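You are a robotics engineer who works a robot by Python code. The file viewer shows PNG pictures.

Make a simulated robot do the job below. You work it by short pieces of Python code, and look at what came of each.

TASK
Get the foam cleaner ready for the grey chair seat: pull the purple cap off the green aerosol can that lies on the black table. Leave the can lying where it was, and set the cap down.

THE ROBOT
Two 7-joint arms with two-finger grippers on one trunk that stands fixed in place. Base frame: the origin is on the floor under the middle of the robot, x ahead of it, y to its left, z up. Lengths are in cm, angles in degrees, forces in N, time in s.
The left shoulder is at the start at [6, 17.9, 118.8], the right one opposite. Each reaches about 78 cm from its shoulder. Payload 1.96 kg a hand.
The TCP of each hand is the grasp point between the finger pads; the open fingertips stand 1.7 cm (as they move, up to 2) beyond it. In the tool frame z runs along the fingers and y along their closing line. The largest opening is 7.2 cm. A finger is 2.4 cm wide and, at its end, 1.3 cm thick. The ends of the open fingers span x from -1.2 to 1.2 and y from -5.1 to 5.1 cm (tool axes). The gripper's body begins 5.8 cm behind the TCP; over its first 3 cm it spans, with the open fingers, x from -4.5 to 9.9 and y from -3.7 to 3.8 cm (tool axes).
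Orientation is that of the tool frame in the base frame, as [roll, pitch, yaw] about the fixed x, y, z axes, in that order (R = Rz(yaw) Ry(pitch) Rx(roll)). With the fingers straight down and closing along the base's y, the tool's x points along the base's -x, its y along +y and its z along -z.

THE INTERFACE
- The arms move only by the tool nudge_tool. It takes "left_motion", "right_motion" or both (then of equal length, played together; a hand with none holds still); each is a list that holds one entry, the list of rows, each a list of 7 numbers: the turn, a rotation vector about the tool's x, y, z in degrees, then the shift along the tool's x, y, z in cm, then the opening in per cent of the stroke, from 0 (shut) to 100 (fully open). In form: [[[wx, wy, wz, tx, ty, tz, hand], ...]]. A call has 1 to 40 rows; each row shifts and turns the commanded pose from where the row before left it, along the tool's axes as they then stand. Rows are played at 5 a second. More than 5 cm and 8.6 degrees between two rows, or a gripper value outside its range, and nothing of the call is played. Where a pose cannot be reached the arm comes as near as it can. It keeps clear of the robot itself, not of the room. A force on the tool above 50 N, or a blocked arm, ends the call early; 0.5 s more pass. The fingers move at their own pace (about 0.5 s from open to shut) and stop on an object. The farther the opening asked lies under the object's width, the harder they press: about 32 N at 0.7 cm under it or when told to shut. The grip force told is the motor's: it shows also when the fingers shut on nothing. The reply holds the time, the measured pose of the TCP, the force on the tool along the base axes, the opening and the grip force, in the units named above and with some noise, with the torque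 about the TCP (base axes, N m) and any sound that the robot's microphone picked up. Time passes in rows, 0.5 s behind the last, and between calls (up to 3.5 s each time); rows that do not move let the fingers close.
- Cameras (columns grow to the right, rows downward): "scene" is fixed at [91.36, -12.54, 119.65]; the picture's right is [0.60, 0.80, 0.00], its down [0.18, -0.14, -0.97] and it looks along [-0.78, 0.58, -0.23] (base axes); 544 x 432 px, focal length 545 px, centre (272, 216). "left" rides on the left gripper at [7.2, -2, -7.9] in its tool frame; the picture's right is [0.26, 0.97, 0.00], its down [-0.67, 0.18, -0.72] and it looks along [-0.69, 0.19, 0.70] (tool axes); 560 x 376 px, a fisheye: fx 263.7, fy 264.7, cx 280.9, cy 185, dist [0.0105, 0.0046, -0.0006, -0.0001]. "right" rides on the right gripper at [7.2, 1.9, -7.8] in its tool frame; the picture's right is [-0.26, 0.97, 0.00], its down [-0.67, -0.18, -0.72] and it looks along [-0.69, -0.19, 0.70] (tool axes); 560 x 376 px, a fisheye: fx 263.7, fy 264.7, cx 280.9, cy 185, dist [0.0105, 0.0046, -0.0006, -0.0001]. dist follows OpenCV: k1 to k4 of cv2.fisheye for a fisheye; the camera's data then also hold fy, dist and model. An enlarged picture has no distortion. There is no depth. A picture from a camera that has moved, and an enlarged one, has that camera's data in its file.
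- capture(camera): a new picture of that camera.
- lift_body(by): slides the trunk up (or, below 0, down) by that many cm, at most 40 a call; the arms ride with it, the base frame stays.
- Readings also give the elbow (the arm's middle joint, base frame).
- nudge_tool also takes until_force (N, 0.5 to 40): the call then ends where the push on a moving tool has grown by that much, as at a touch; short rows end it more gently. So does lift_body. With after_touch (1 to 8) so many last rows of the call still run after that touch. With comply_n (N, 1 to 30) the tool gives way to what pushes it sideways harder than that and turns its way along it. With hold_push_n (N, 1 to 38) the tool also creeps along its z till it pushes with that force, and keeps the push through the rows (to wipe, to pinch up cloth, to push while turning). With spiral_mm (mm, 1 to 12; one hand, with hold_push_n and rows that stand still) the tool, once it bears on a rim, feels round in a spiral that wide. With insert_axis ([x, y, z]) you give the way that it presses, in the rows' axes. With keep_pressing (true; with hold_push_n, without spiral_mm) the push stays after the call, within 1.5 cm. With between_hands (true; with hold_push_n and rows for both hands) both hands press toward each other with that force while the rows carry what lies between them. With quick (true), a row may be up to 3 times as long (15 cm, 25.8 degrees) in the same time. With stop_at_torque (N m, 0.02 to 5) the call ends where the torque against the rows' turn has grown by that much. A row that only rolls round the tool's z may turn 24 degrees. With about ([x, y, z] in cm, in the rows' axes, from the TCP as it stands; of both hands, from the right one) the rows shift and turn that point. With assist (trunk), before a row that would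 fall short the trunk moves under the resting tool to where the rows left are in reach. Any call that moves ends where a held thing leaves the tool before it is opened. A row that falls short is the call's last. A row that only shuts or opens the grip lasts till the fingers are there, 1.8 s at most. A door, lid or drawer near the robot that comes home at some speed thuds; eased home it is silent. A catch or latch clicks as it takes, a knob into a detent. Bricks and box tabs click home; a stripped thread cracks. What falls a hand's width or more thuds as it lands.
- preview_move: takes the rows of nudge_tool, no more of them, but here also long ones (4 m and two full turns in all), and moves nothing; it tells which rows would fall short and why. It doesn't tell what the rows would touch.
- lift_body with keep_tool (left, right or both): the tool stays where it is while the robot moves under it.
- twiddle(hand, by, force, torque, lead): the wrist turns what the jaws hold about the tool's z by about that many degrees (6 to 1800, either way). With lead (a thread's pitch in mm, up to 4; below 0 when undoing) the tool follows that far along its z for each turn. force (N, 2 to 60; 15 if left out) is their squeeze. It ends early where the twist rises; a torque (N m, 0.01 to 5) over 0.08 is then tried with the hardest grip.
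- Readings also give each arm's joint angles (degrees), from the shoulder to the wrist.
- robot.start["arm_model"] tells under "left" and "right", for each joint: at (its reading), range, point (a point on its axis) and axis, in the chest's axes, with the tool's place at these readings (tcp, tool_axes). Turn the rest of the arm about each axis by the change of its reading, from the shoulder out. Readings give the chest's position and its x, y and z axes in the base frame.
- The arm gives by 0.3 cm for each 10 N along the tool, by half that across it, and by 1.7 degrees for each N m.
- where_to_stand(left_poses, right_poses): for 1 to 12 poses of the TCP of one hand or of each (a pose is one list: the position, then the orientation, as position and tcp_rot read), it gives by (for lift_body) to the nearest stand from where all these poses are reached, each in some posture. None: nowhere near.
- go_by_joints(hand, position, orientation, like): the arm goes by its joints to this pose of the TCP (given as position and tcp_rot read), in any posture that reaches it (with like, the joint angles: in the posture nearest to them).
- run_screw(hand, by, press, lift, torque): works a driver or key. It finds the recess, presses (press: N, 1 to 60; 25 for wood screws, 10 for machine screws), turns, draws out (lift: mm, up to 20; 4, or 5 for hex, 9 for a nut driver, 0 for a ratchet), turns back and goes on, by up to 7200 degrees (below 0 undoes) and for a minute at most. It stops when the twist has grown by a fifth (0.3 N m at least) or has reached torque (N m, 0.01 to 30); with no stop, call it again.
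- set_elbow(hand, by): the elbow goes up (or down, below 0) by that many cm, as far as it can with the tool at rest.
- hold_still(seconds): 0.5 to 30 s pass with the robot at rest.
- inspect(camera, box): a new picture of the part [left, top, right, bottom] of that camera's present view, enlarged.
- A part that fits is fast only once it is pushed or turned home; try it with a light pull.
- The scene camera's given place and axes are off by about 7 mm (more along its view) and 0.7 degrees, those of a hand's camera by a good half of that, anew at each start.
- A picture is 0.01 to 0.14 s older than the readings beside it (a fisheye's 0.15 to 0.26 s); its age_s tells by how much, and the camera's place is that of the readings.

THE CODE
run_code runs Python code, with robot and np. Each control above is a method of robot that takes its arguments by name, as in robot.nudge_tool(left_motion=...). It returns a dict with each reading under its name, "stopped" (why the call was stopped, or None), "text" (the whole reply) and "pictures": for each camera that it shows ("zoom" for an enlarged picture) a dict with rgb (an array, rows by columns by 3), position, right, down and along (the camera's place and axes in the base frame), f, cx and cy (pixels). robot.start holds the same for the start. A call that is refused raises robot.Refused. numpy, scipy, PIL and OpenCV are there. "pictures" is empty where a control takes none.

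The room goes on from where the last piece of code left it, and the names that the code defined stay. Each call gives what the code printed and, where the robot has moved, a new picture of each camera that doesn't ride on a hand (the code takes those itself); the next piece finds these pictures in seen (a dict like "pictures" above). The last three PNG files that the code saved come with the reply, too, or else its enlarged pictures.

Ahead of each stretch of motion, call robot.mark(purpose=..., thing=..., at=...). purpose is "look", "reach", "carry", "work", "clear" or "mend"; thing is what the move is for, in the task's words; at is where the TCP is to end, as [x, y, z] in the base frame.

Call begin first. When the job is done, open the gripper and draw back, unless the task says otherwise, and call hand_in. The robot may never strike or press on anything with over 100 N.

Request:
begin()

```text
The code runs in /workdir/runs/start0.
time_s: 0.0
left_position: [6.74, 52.72, 99.23]
left_tcp_rot: [-179.9, 0.0, -179.9]
left_contact_force: [0.0, -0.2, 0.6]
left_ft_torque: [-0.01, 0.01, 0.03]
left_finger_gap: 7.2
left_gripper_force: 0.0
left_joint angles: [91.0, 24.0, 2.4, 121.6, -1.7, 34.4, -87.4]
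left_elbow: [5.77, 31.91, 141.83]
right_position: [40.14, 0.15, 103.6]
right_tcp_rot: [-179.9, 0.0, 179.9]
right_contact_force: [0.2, -0.9, 0.7]
right_ft_torque: [0.0, -0.03, 0.02]
right_finger_gap: 7.22
right_gripper_force: 0.1
right_joint angles: [-31.7, 23.5, -4.7, 111.6, 2.6, 44.9, 25.5]
right_elbow: [18.31, -10.51, 142.35]
trunk travel left (down, up): [-73.3, 25.7]
chest position: [0.05, 0.23, 118.72]
chest axes: [[1.0, 0.0, -0.0006], [0.0, 1.0, -0.0015], [0.0006, 0.0015, 1.0]]
at 0 s; pictures: scene
```

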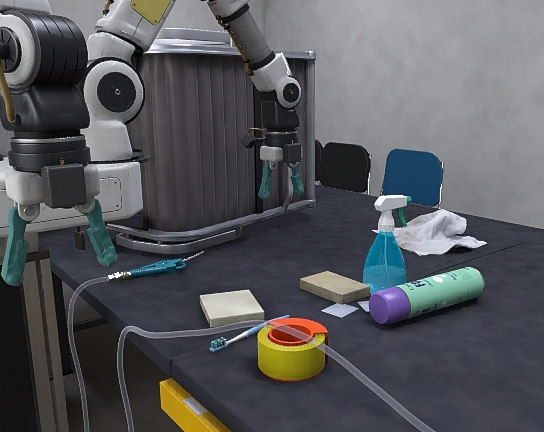

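```python
from PIL import Image
import json
print({k:(v if k not in('pictures',) else list(v.keys())) for k,v in robot.start.items()})
pics={}
for c in ['scene','left','right']:
    r=robot.capture(camera=c)
    p=r['pictures'][c]; pics[c]=p
    print(c,{k:v for k,v in p.items() if k!='rgb'})
    Image.fromarray(p['rgb']).resize((p['rgb'].shape[1]*2,p['rgb'].shape[0]*2),Image.LANCZOS).save(c+'.png')
```

```text
{'stopped': None, 'text': 'time_s: 0.0\nleft_position: [6.74, 52.72, 99.23]\nleft_tcp_rot: [-179.9, 0.0, -179.9]\nleft_contact_force: [0.0, -0.2, 0.6]\nleft_ft_torque: [-0.01, 0.01, 0.03]\nleft_finger_gap: 7.2\nleft_gripper_force: 0.0\nleft_joint angles: [91.0, 24.0, 2.4, 121.6, -1.7, 34.4, -87.4]\nleft_elbow: [5.77, 31.91, 141.83]\nright_position: [40.14, 0.15, 103.6]\nright_tcp_rot: [-179.9, 0.0, 179.9]\nright_contact_force: [0.2, -0.9, 0.7]\nright_ft_torque: [0.0, -0.03, 0.02]\nright_finger_gap: 7.22\nright_gripper_force: 0.1\nright_joint angles: [-31.7, 23.5, -4.7, 111.6, 2.6, 44.9, 25.5]\nright_elbow: [18.31, -10.51, 142.35]\ntrunk travel left (down, up): [-73.3, 25.7]\nchest position: [0.05, 0.23, 118.72]\nchest axes: [[1.0, 0.0, -0.0006], [0.0, 1.0, -0.0015], [0.0006, 0.0015, 1.0]]', 'time_s': 0.0, 'left_position': [6.74, 52.72, 99.23], 'left_tcp_rot': [-179.9, 0.0, -179.9], 'left_contact_force': [0.0, -0.2, 0.6], 'left_ft_torque': [-0.01, 0.01, 0.03], 'left_finger_gap': 7.2, 'left_gripper_force': 0.0, 'left_joint angles': [91.0, 24.0, 2.4, 121.6, -1.7, 34.4, -87.4], 'left_elbow': [5.77, 31.91, 141.83], 'right_position': [40.14, 0.15, 103.6], 'right_tcp_rot': [-179.9, 0.0, 179.9], 'right_contact_force': [0.2, -0.9, 0.7], 'right_ft_torque': [0.0, -0.03, 0.02], 'right_finger_gap': 7.22, 'right_gripper_force': 0.1, 'right_joint angles': [-31.7, 23.5, -4.7, 111.6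, 2.6, 44.9, 25.5], 'right_elbow': [18.31, -10.51, 142.35], 'trunk travel left (down, up)': [-73.3, 25.7], 'chest position': [0.05, 0.23, 118.72], 'chest axes': [[1.0, 0.0, -0.0006], [0.0, 1.0, -0.0015], [0.0006, 0.0015, 1.0]], 'pictures': ['scene', 'right', 'left'], 'arm_model': {'left': {'at': [90.98, 24.01, 2.36, 121.58, -1.71, 34.41, -87.41], 'range': [[-129.0, 129.0], [-18.0, 155.0], [-147.0, 147.0], [2.0, 147.0], [-164.0, 164.0], [-115.0, 55.0], [-172.0, 172.0]], 'point': [[5.93, 17.69, -9.93], [5.93, 17.67, 0.07], [5.87, 20.96, 7.47], [5.81, 31.77, 23.34], [6.1, 40.3, 17.05], [6.65, 52.35, -0.49], [6.65, 52.36, -7.49]], 'axis': [[-0.0006, -0.0015, 1.0], [-0.9999, -0.0171, -0.0006], [0.0075, -0.4054, -0.9141], [-0.9996, 0.0206, -0.0173], [-0.0259, -0.5662, 0.8239], [-0.999, 0.0451, -0.0004], [-0.0005, -0.0021, 1.0]], 'slides': [False, False, False, False, False, False, False], 'tcp': [6.66, 52.39, -19.29], 'tool_axes': [[-1.0, 0.0, -0.0005], [0.0, 1.0, 0.0021], [0.0005, 0.0021, -1.0]]}, 'right': {'at': [-31.68, 23.53, -4.71, 111.59, 2.58, 44.94, 25.55], 'range': [[-129.0, 129.0], [-18.0, 155.0], [-147.0, 147.0], [2.0, 147.0], [-164.0, 164.0], [-115.0, 55.0], [-172.0, 172.0]], 'point': [[5.93, -18.02, -9.98], [5.93, -18.04, 0.02], [8.67, -16.35, 7.44], [17.92, -11.0, 23.41], [26.45, -6.75, 18.77], [40.05, -0.25, 3.73], [40.06, -0.25, -3.27]], 'axis': [[0.0006, 0.0015, -1.0], [-0.5251, 0.851, 0.001], [0.3392, 0.2083, 0.9174], [-0.4593, 0.8877, -0.0317], [0.6385, 0.3051, -0.7065], [-0.431, 0.9024, 0.0002], [0.0016, 0.0009, -1.0]], 'slides': [False, False, False, False, False, False, False], 'tcp': [40.08, -0.23, -15.07], 'tool_axes': [[-1.0, 0.0003, -0.0016], [0.0003, 1.0, 0.0009], [0.0016, 0.0009, -1.0]]}}}
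scene {'position': array([ 91.36, -12.54, 119.65]), 'right': array([0.6007, 0.7995, 0.    ]), 'down': array([ 0.1839, -0.1382, -0.9732]), 'along': array([-0.778 ,  0.5846, -0.2301]), 'f': 544.6, 'cx': 272.0, 'cy': 216.0, 'age_s': 0.031}
left {'position': array([ -0.38,  50.67, 107.11]), 'right': array([-0.2615,  0.9652, -0.0017]), 'down': array([0.6737, 0.1839, 0.7157]), 'along': array([ 0.6912,  0.186 , -0.6983]), 'f': 263.7, 'cx': 280.9, 'cy': 185.0, 'fy': 264.7, 'dist': array([ 0.0105,  0.0046, -0.0006, -0.0001]), 'model': 'fisheye', 'age_s': 0.174}
right {'position': array([ 33.18,   1.99, 111.46]), 'right': array([ 0.2629,  0.9648, -0.0022]), 'down': array([ 0.6738, -0.1819,  0.7162]), 'along': array([ 0.6906, -0.1898, -0.6979]), 'f': 263.7, 'cx': 280.9, 'cy': 185.0, 'fy': 264.7, 'dist': array([ 0.0105,  0.0046, -0.0006, -0.0001]), 'model': 'fisheye', 'age_s': 0.206}
at 0 s; pictures: scene.png, left.png, right.png
```

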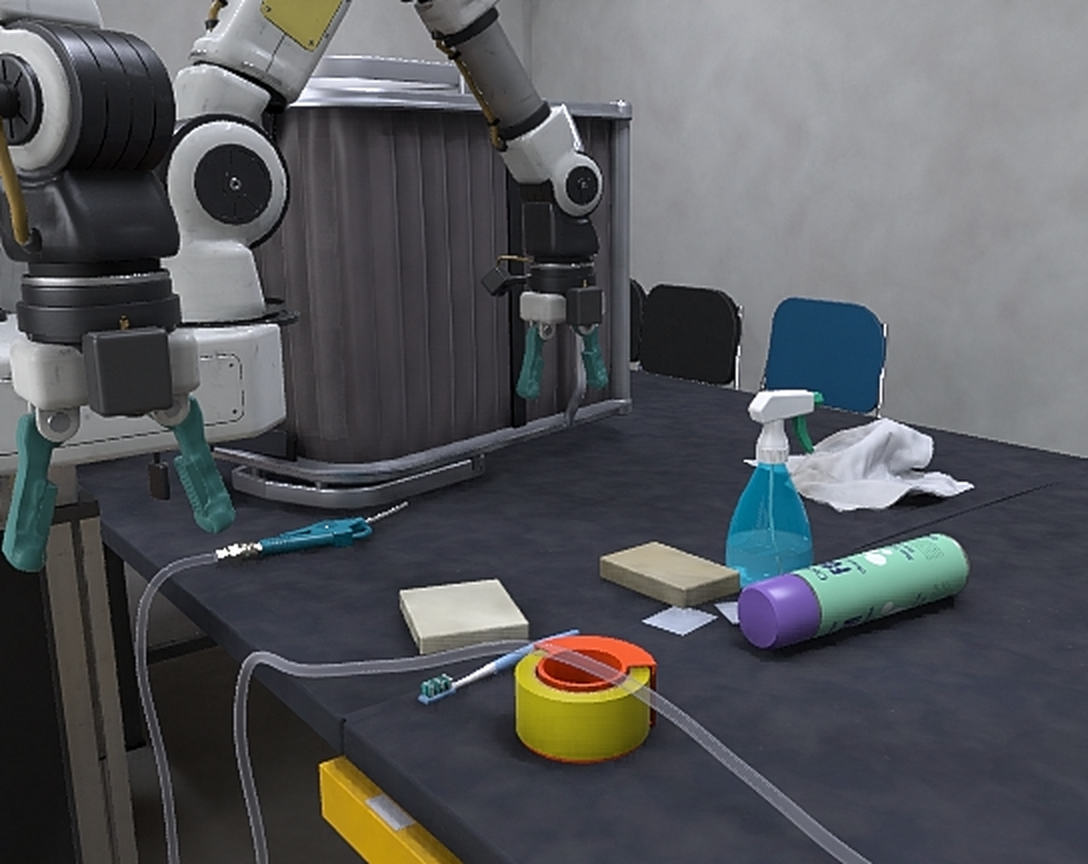

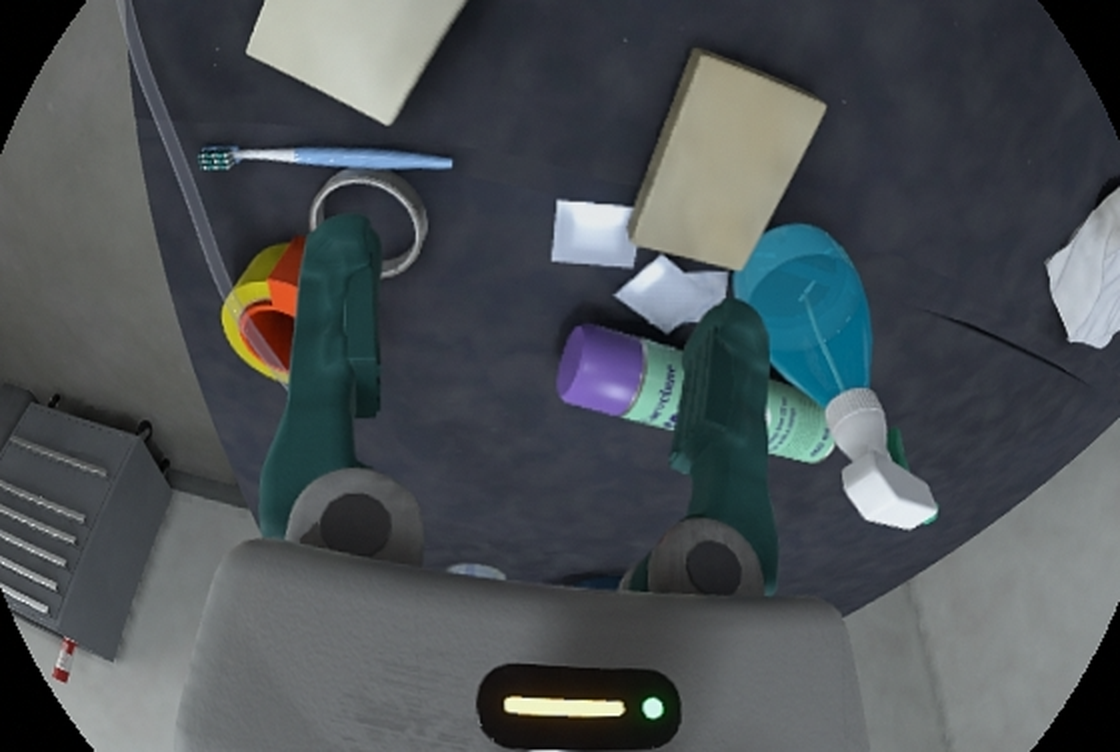

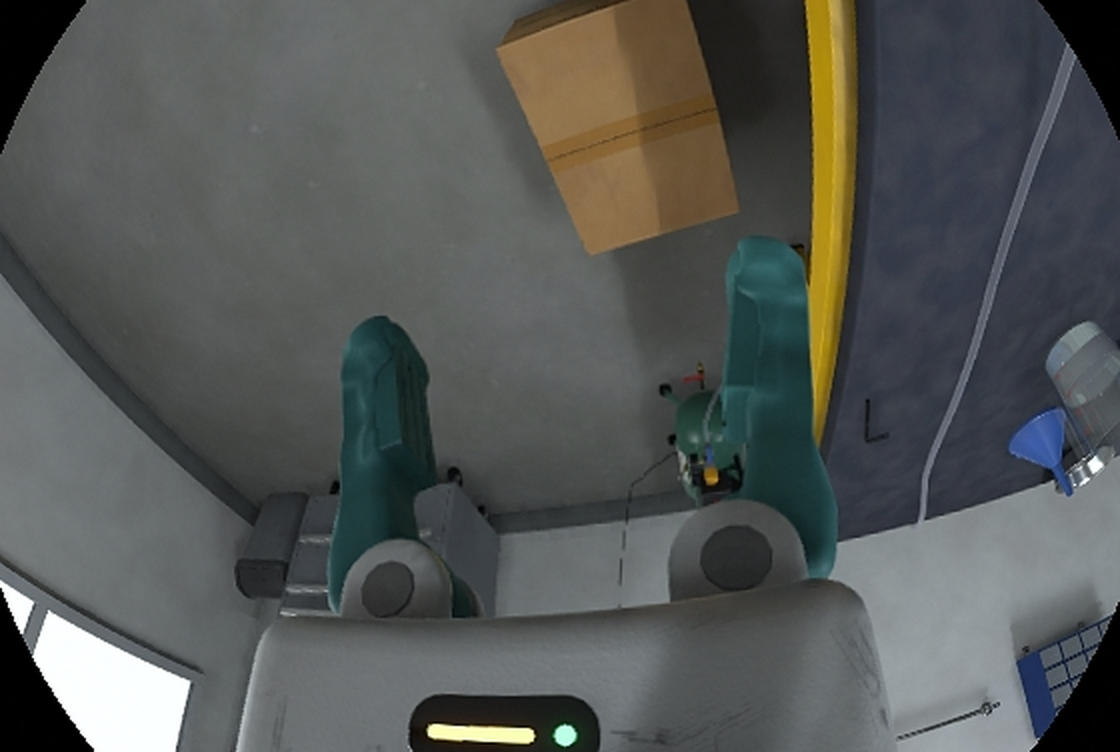

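```python
def zoom(c,box,name):
    r=robot.inspect(camera=c,box=box); p=r['pictures']['zoom']
    print(name,p['rgb'].shape,{k:v for k,v in p.items() if k!='rgb'})
    Image.fromarray(p['rgb']).save(name+'.png'); return p
zs=zoom('scene',[345,235,505,355],'zs')
zl=zoom('left',[255,110,455,260],'zl')
zs2=zoom('scene',[180,180,520,420],'zs2')
```

```text
zs (432, 544, 3) {'position': array([ 91.36, -12.54, 119.65]), 'right': array([0.6007, 0.7995, 0.    ]), 'down': array([ 0.1839, -0.1382, -0.9732]), 'along': array([-0.778 ,  0.5846, -0.2301]), 'f': 1851.7, 'cx': -248.2, 'cy': -52.6, 'age_s': 0.031}
zl (560, 560, 3) {'position': array([ -0.38,  50.67, 107.11]), 'right': array([-0.2615,  0.9652, -0.0017]), 'down': array([0.6737, 0.1839, 0.7157]), 'along': array([ 0.6912,  0.186 , -0.6983]), 'f': 624.3, 'cx': 62.8, 'cy': 279.8, 'age_s': 0.174}
zs2 (432, 544, 3) {'position': array([ 91.36, -12.54, 119.65]), 'right': array([0.6007, 0.7995, 0.    ]), 'down': array([ 0.1839, -0.1382, -0.9732]), 'along': array([-0.778 ,  0.5846, -0.2301]), 'f': 871.4, 'cx': 147.2, 'cy': 86.4, 'age_s': 0.031}
at 0 s; pictures: zs.png, zl.png, zs2.png
```

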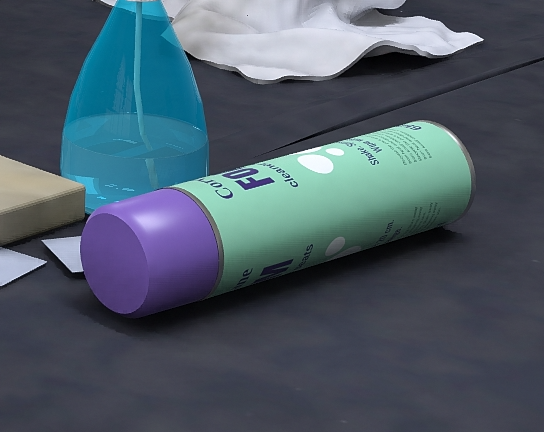

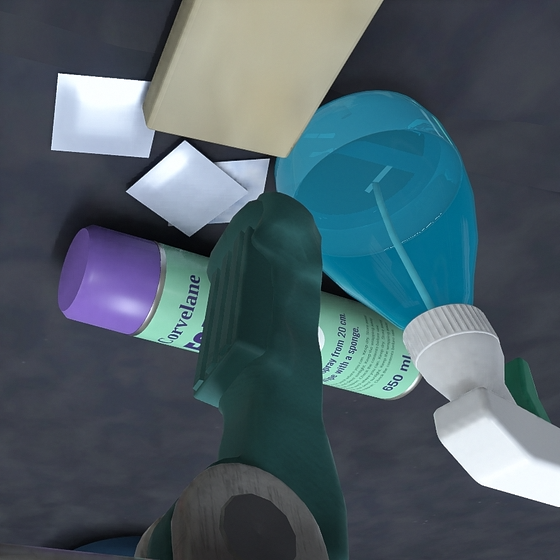

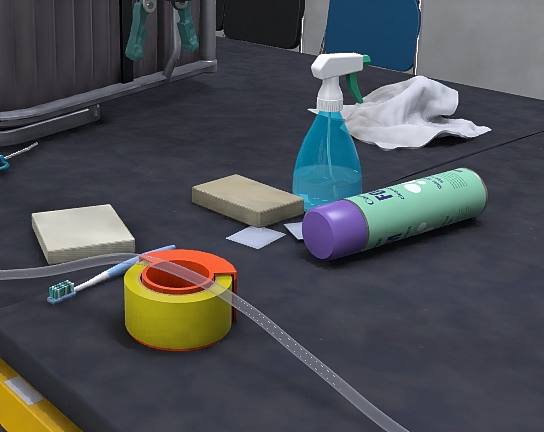

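```python
import cv2
from scipy.spatial.transform import Rotation as Rot
from scipy.optimize import least_squares
np.set_printoptions(precision=2,suppress=True)
def ray(p,u,v):
    if p.get('model')=='fisheye':
        x=(u-p['cx'])/p['f']; y=(v-p['cy'])/p['fy']; td=np.hypot(x,y); k=p['dist']; t=td
        for i in range(20): t=td/(1+k[0]*t**2+k[1]*t**4+k[2]*t**6+k[3]*t**8)
        d=np.array([x/td*np.sin(t),y/td*np.sin(t),np.cos(t)])
    else:
        d=np.array([(u-p['cx'])/p['f'],(v-p['cy'])/p['f'],1.])
    d=d[0]*np.array(p['right'])+d[1]*np.array(p['down'])+d[2]*np.array(p['along'])
    return np.array(p['position'],float),d/np.linalg.norm(d)
def proj(p,X):
    X=np.atleast_2d(X)-p['position']; x=X@p['right']; y=X@p['down']; z=X@p['along']
    if p.get('model')=='fisheye':
        r=np.hypot(x,y); t=np.arctan2(r,z); k=p['dist']; td=t*(1+k[0]*t**2+k[1]*t**4+k[2]*t**6+k[3]*t**8)
        return np.c_[p['cx']+p['f']*td*x/r,p['cy']+p['fy']*td*y/r]
    return np.c_[p['cx']+p['f']*x/z,p['cy']+p['f']*y/z]
def tri(*obs):
    A=np.zeros((3,3));b=np.zeros(3);rs=[ray(*o) for o in obs]
    for o,d in rs:
        M=np.eye(3)-np.outer(d,d);A+=M;b+=M@o
    X=np.linalg.solve(A,b)
    return X,[round(float(np.linalg.norm(np.cross(X-o,d))),2) for o,d in rs]
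def onz(p,u,v,z):
    o,d=ray(p,u,v); return o+d*(z-o[2])/d[2]
S=pics['scene'];L=pics['left']
print('cap end',tri((zs,115,260),(zl,73,272)))
print('paper corners')
for a in [(226,238),(251,226),(286,234),(258,249)]:
    for b in [(58,73),(51,150),(150,158)]:
        print(a,b,tri((zs2,*a),(zl,*b)))
print('block')
for a in [(192,187),(235,174),(304,198),(260,211)]:
    for b in [(700/2,52/2),(826/2,102/2),(742/2,270/2),(632/2,243/2)]:
        X,e=tri((zs2,*a),(L,*b))
        if e[0]<0.8: print(a,b,X,e)
print('toothbrush tip',tri((zs2,175,247),(L,452/2,163/2)))
print('toothbrush head',tri((zs2,48,300),(L,199/2,158/2)))
```

```text
cap end (array([27.36, 59.38, 79.2 ]), [0.98, 0.98])
paper corners
(226, 238) (58, 73) (array([15.89, 55.35, 76.01]), [0.93, 0.93])
(226, 238) (51, 150) (array([18.54, 54.72, 77.68]), [0.53, 0.53])
(226, 238) (150, 158) (array([16.59, 58.6 , 77.14]), [2.42, 2.42])
(251, 226) (58, 73) (array([16.69, 56.61, 76.92]), [2.65, 2.65])
(251, 226) (51, 150) (array([19.35, 56.  , 78.41]), [1.15, 1.15])
(251, 226) (150, 158) (array([17.47, 60.04, 77.7 ]), [0.68, 0.68])
(286, 234) (58, 73) (array([18.84, 58.18, 75.51]), [4.48, 4.48])
(286, 234) (51, 150) (array([21.66, 57.55, 76.99]), [2.83, 2.83])
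(286, 234) (150, 158) (array([19.76, 62.08, 75.99]), [0.92, 0.92])
(258, 249) (58, 73) (array([17.94, 56.86, 74.26]), [2.53, 2.53])
(258, 249) (51, 150) (array([20.77, 56.19, 75.97]), [0.92, 0.92])
(258, 249) (150, 158) (array([18.78, 60.55, 75.15]), [1.07, 1.07])
block
(235, 174) (316.0, 121.5) [13.71 58.89 83.  ] [0.79, 0.79]
toothbrush tip (array([14.62, 48.17, 76.43]), [0.94, 0.94])
toothbrush head (array([16.68, 29.57, 76.35]), [0.66, 0.66])
at 0 s; pictures: none, as the robot has not moved
```

```python
za=zoom('scene',[362,270,442,334],'za')
zb=zoom('scene',[420,255,500,319],'zb')
zc=zoom('left',[272,150,352,225],'zc')
for n,p in (('za',za),('zb',zb),('zc',zc)):
    Image.fromarray(p['rgb']).resize((p['rgb'].shape[1]*2,p['rgb'].shape[0]*2),Image.LANCZOS).save(n+'.png')
```

```text
za (432, 544, 3) {'position': array([ 91.36, -12.54, 119.65]), 'right': array([0.6, 0.8, 0. ]), 'down': array([ 0.18, -0.14, -0.97]), 'along': array([-0.78,  0.58, -0.23]), 'f': 3676.2, 'cx': -605.5, 'cy': -364.5, 'age_s': 0.031}
zb (432, 544, 3) {'position': array([ 91.36, -12.54, 119.65]), 'right': array([0.6, 0.8, 0. ]), 'down': array([ 0.18, -0.14, -0.97]), 'along': array([-0.78,  0.58, -0.23]), 'f': 3676.2, 'cx': -997.0, 'cy': -263.2, 'age_s': 0.031}
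zc (560, 560, 3) {'position': array([ -0.38,  50.67, 107.11]), 'right': array([-0.26,  0.97, -0.  ]), 'down': array([0.67, 0.18, 0.72]), 'along': array([ 0.69,  0.19, -0.7 ]), 'f': 1794.8, 'cx': 60.5, 'cy': 262.0, 'age_s': 0.174}
at 0 s; pictures: za.png, zb.png, zc.png
```

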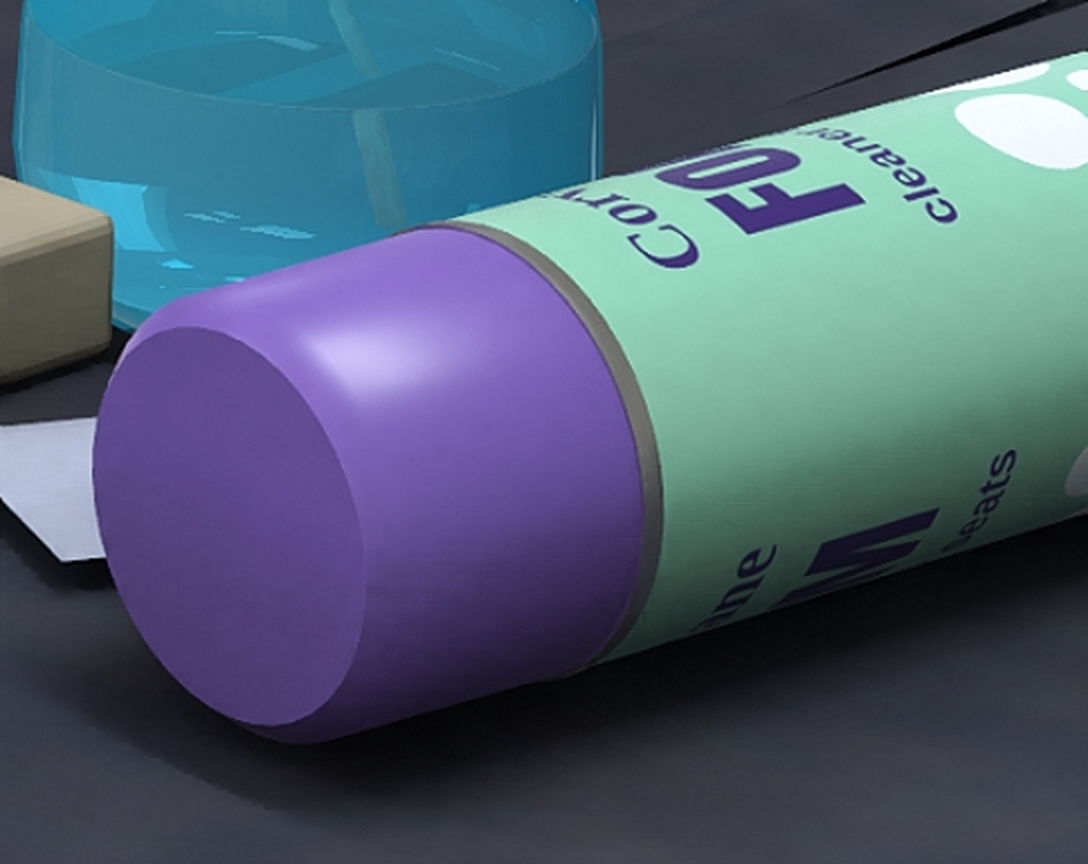

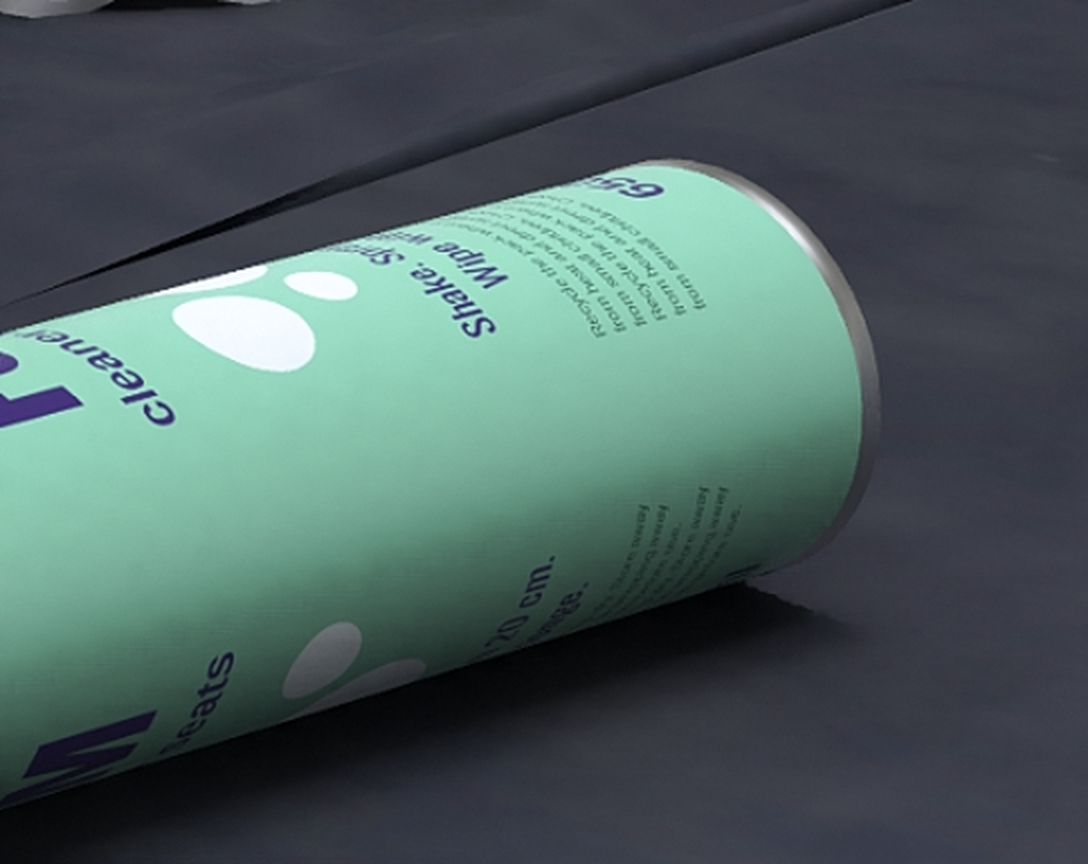

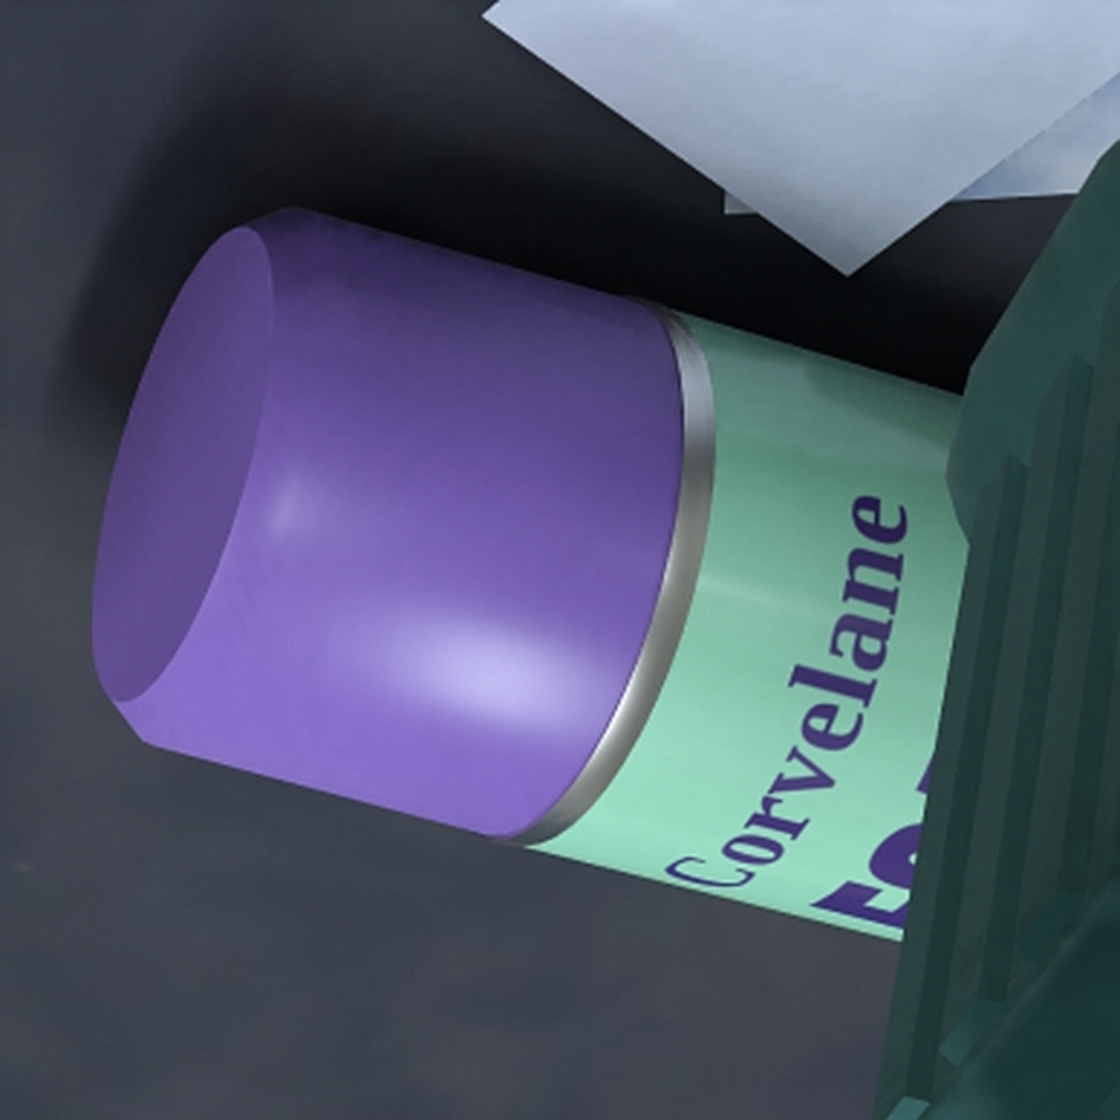

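```python
zg1=zoom('scene',[235,125,335,205],'zg1')
zg2=zoom('scene',[0,160,170,295],'zg2')
zd=zoom('left',[365,165,445,245],'zd')
for n,p in (('zg1',zg1),('zg2',zg2),('zd',zd)):
    Image.fromarray(p['rgb']).resize((p['rgb'].shape[1]*2,p['rgb'].shape[0]*2),Image.LANCZOS).save(n+'.png')
for p,T in ((zg1,[6.74,52.72,99.23]),(zg2,[40.14,0.15,103.6])):
    T=np.array(T)
    print(proj(p,[T+[0,-4.35,-1.7],T+[0,4.35,-1.7],T,T+[0,0,5.8]])*2)
```

```text
zg1 (432, 544, 3) {'position': array([ 91.36, -12.54, 119.65]), 'right': array([0.6, 0.8, 0. ]), 'down': array([ 0.18, -0.14, -0.97]), 'along': array([-0.78,  0.58, -0.23]), 'f': 2940.9, 'cx': 201.8, 'cy': 491.4, 'age_s': 0.031}
zg2 (432, 544, 3) {'position': array([ 91.36, -12.54, 119.65]), 'right': array([0.6, 0.8, 0. ]), 'down': array([ 0.18, -0.14, -0.97]), 'along': array([-0.78,  0.58, -0.23]), 'f': 1742.8, 'cx': 870.4, 'cy': 179.2, 'age_s': 0.031}
zd (560, 560, 3) {'position': array([ -0.38,  50.67, 107.11]), 'right': array([-0.26,  0.97, -0.  ]), 'down': array([0.67, 0.18, 0.72]), 'along': array([ 0.69,  0.19, -0.7 ]), 'f': 1410.5, 'cx': -466.2, 'cy': 154.4, 'age_s': 0.174}
[[285.8  847.41]
 [657.7  790.22]
 [476.34 728.02]
 [477.25 415.58]]
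[[ 19.74 837.04]
 [632.01 714.11]
 [330.29 662.55]
 [292.36 274.27]]
at 0 s; pictures: zg1.png, zg2.png, zd.png
```

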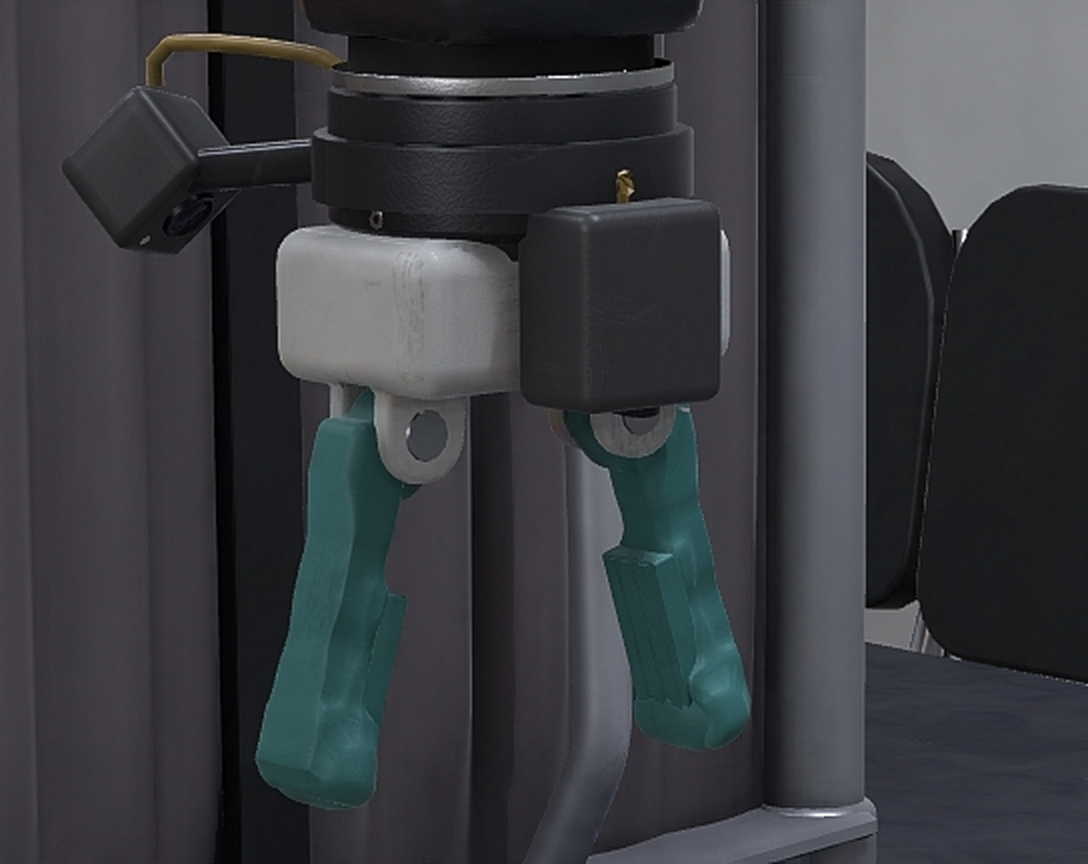

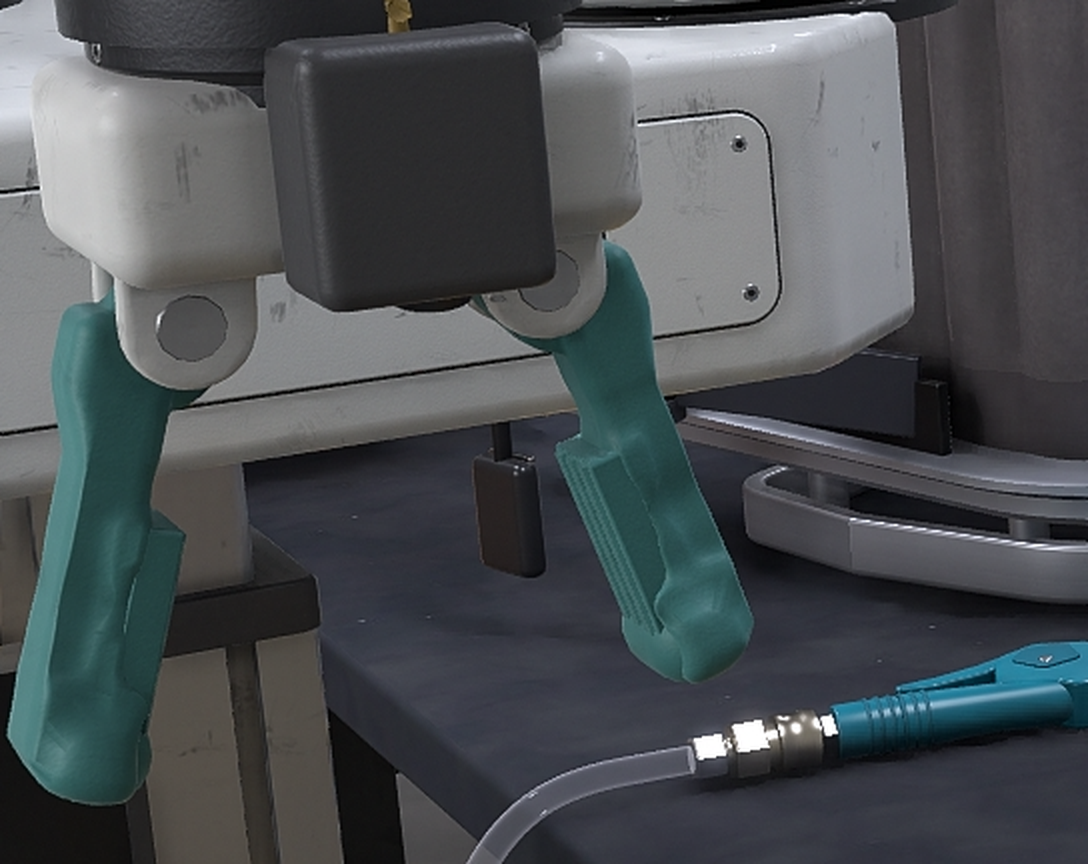

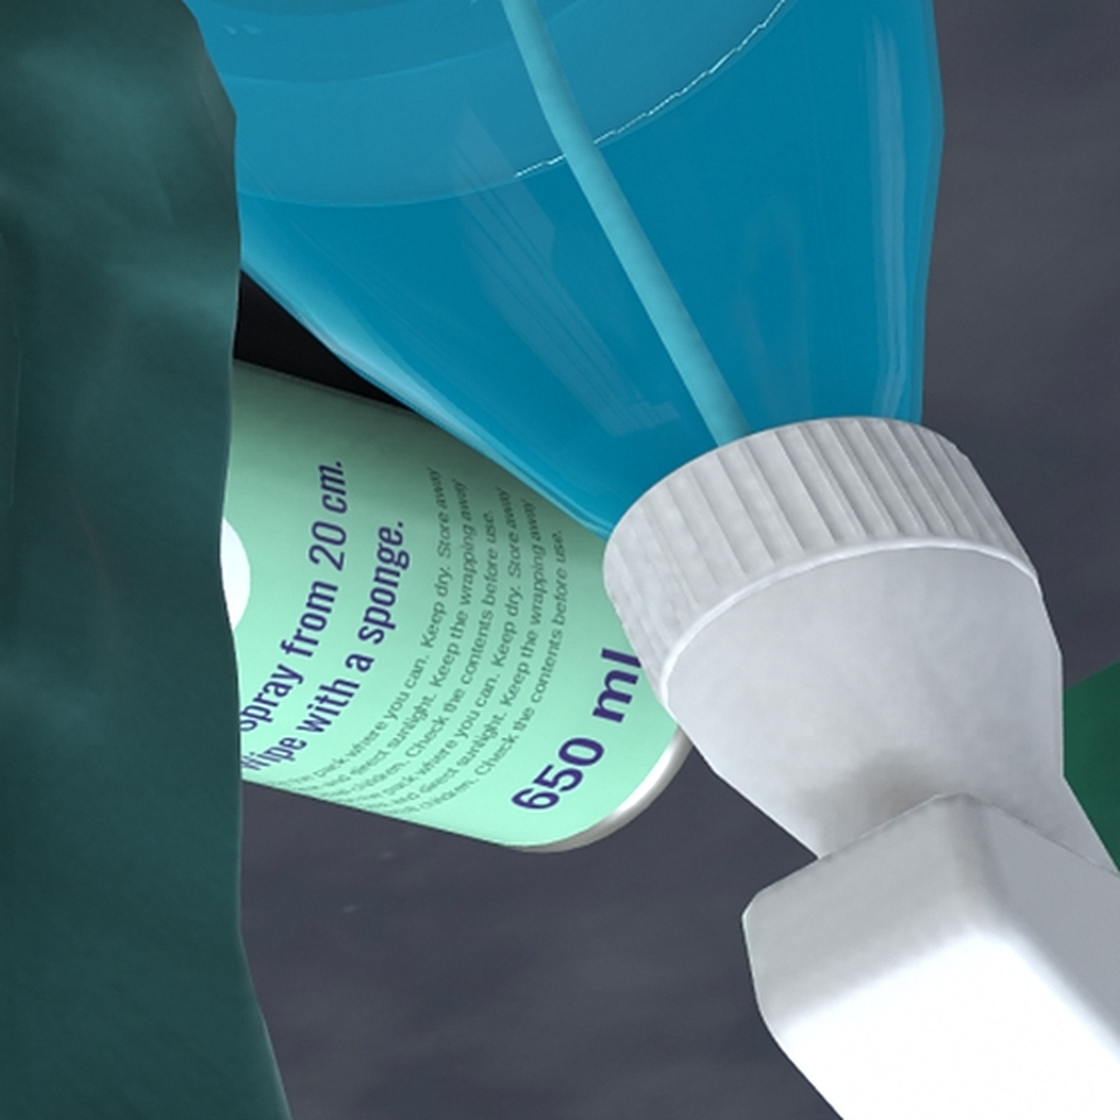

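```python
def adj(p,e):
    q=dict(p); R=Rot.from_rotvec(np.radians(e[3:6])).as_matrix()
    q['position']=np.array(p['position'])+e[:3]
    for k in('right','down','along'): q[k]=R@np.array(p[k])
    return q
def h(pts): return [((u+0.5)/2-0.5+0.5,(v+0.5)/2-0.5+0.5) for u,v in pts]
# observations
face_s=h([(190,327),(280,365),(340,450),(366,560),(345,665),(275,725),(190,690),(120,590),(93,470),(120,372)])
face_l=h([(245,227),(273,290),(258,430),(215,570),(165,665),(122,702),(93,640),(108,490),(150,355),(200,262)])
seam_s=h([(450,225),(540,277),(605,375),(643,500),(632,600)])
seam_l=h([(660,315),(684,400),(672,540),(630,675),(570,785),(515,833)])
bot_s=h([(700,163),(790,207),(855,295),(882,410),(860,505)])
bot_l=h([(560,850),(630,822),(685,760)])
sil=[('s',za,h([(600,180),(800,127),(1080,52),(700,630),(900,567),(1080,511)])),
     ('s',zb,h([(200,274),(400,220),(600,169),(100,776),(400,682),(700,590)])),
     ('l',zc,h([(720,326),(950,391),(560,853),(890,937)])),
     ('l',zd,h([(245,362),(400,407),(260,784),(490,842)]))]
pts=[((zs2,251,226),(zl,156,81)),]
def circ_res(p,uv,C,a,r):
    e1=np.cross(a,[0,0,1.]);e1/=np.linalg.norm(e1);e2=np.cross(a,e1)
    t=np.linspace(0,2*np.pi,1440);P=C+r*(np.outer(np.cos(t),e1)+np.outer(np.sin(t),e2))
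    out=[]
    for u,v in uv:
        o,d=ray(p,u,v); dd=np.linalg.norm(np.cross(P-o,d),axis=1).min()
        X=o+d*((C-o)@a)/(d@a)
        out.append(dd*np.sign(np.linalg.norm(X-C)-r))
    return out
def sil_res(p,uv,C,a,r):
    out=[]
    for u,v in uv:
        o,d=ray(p,u,v);n=np.cross(d,a);n/=np.linalg.norm(n);out.append(abs((o-C)@n)-r)
    return out
def res(x):
    C=x[:3];a=np.array([np.cos(np.radians(x[3])),np.sin(np.radians(x[3])),0]);R,rt,Lc,Lt=x[4:8]
    es=x[8:14];el=x[14:20];E={'s':es,'l':el};o=[]
    o+=circ_res(adj(za,es),face_s,C,a,rt)+circ_res(adj(zc,el),face_l,C,a,rt)
    o+=circ_res(adj(za,es),seam_s,C+a*Lc,a,R)+circ_res(adj(zc,el),seam_l,C+a*Lc,a,R)
    o+=circ_res(adj(zb,es),bot_s,C+a*Lt,a,R)+circ_res(adj(zd,el),bot_l,C+a*Lt,a,R)
    for c,p,uv in sil:o+=sil_res(adj(p,E[c]),uv,C,a,R)
    o=list(np.array(o)/0.04)
    for p,T,uv in((zg1,[6.74,52.72,99.23],h([(322,801),(697,742)])),(zg2,[40.14,0.15,103.6],h([(85,795),(692,673)]))):
        for s,(u,v) in zip((-1,1),uv):
            oo,d=ray(adj(p,es),u,v);o+=list(np.cross(np.array(T)+[0,s*4.35,-1.7]-oo,d)/0.2)
    o+=list(es/0.6)+list(el/0.3)
    return np.array(o)
x0=np.r_[27.4,59.4,79.2,90,3.3,2.9,5,26,np.zeros(12)]
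f=least_squares(res,x0,diff_step=None,x_scale=1.0,jac='3-point');x=f.x
print(x,np.sqrt(np.mean(f.fun**2)));print(np.sqrt(np.diag(np.linalg.inv(f.jac.T@f.jac))))
es=x[8:14];el=x[14:20]
A=lambda p:adj(p,es);B=lambda p:adj(p,el)
print('toothbrush tip',tri((A(zs2),175,247),(B(L),452/2,163/2)))
print('paper',tri((A(zs2),226,238),(B(zl),58,73)),tri((A(zs2),258,249),(B(zl),51,150)),tri((A(zs2),286,234),(B(zl),150,158)))
print('bottle neck',tri((A(zs2),330,105),(B(zl),452,340)))
print('bottle head rear',tri((A(zs2),314,68),(B(zl),460,430)))
```

```text
[27.27 59.1  78.38 84.34  3.24  2.76  4.64 25.98  0.03 -0.66 -0.55 -0.76
  0.39 -0.01  0.22  0.28  0.    0.01 -0.14  0.21] 0.6793398540337245
[0.24 0.26 0.17 0.2  0.02 0.02 0.03 0.15 0.49 0.24 0.34 0.11 0.24 0.21
 0.26 0.21 0.18 0.16 0.25 0.24]
toothbrush tip (array([14.75, 47.74, 75.7 ]), [0.08, 0.08])
paper (array([15.92, 55.02, 75.3 ]), [0.01, 0.01]) (array([20.8 , 55.87, 75.3 ]), [0.03, 0.03]) (array([19.72, 61.8 , 75.31]), [0.06, 0.06])
bottle neck (array([16.21, 73.27, 89.56]), [0.15, 0.15])
bottle head rear (array([15.67, 70.49, 94.86]), [0.11, 0.11])
at 0 s; pictures: none, as the robot has not moved
```

```python
C0=x[:3].copy();yaw0=x[3];a0=np.array([np.cos(np.radians(yaw0)),np.sin(np.radians(yaw0)),0]);ZT=75.15
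def ortho(p,z,name,xr=(-20,80),yr=(5,95),s=11):
    xs=np.arange(xr[0],xr[1],1/s);ys=np.arange(yr[1],yr[0],-1/s)
    X,Y=np.meshgrid(xs,ys);P=np.c_[X.ravel(),Y.ravel(),np.full(X.size,z)]
    uv=proj(p,P).astype(np.float32)-0.5
    if p.get('model')!='fisheye': uv[((P-p['position'])@p['along'])<1]=-100
    im=cv2.remap(p['rgb'],uv[:,0].reshape(X.shape),uv[:,1].reshape(X.shape),cv2.INTER_CUBIC)
    im=(255*(im/255.)**0.75).astype(np.uint8)
    for gx in range(xr[0],xr[1],10):
        u=int((gx-xr[0])*s);cv2.line(im,(u,0),(u,im.shape[0]),(255,255,0),1);cv2.putText(im,str(gx),(u+2,14),0,0.5,(255,0,0),1)
    for gy in range((yr[0]//10+1)*10,yr[1],10):
        v=int((yr[1]-gy)*s);cv2.line(im,(0,v),(im.shape[1],v),(255,255,0),1);cv2.putText(im,str(gy),(2,v-2),0,0.5,(255,0,0),1)
    Image.fromarray(im).save(name+'.png')
ortho(A(S),ZT,'o1');ortho(B(L),ZT,'o2');ortho(pics['right'],ZT,'o3')
```

```text
at 0 s; pictures: o1.png, o2.png, o3.png
```

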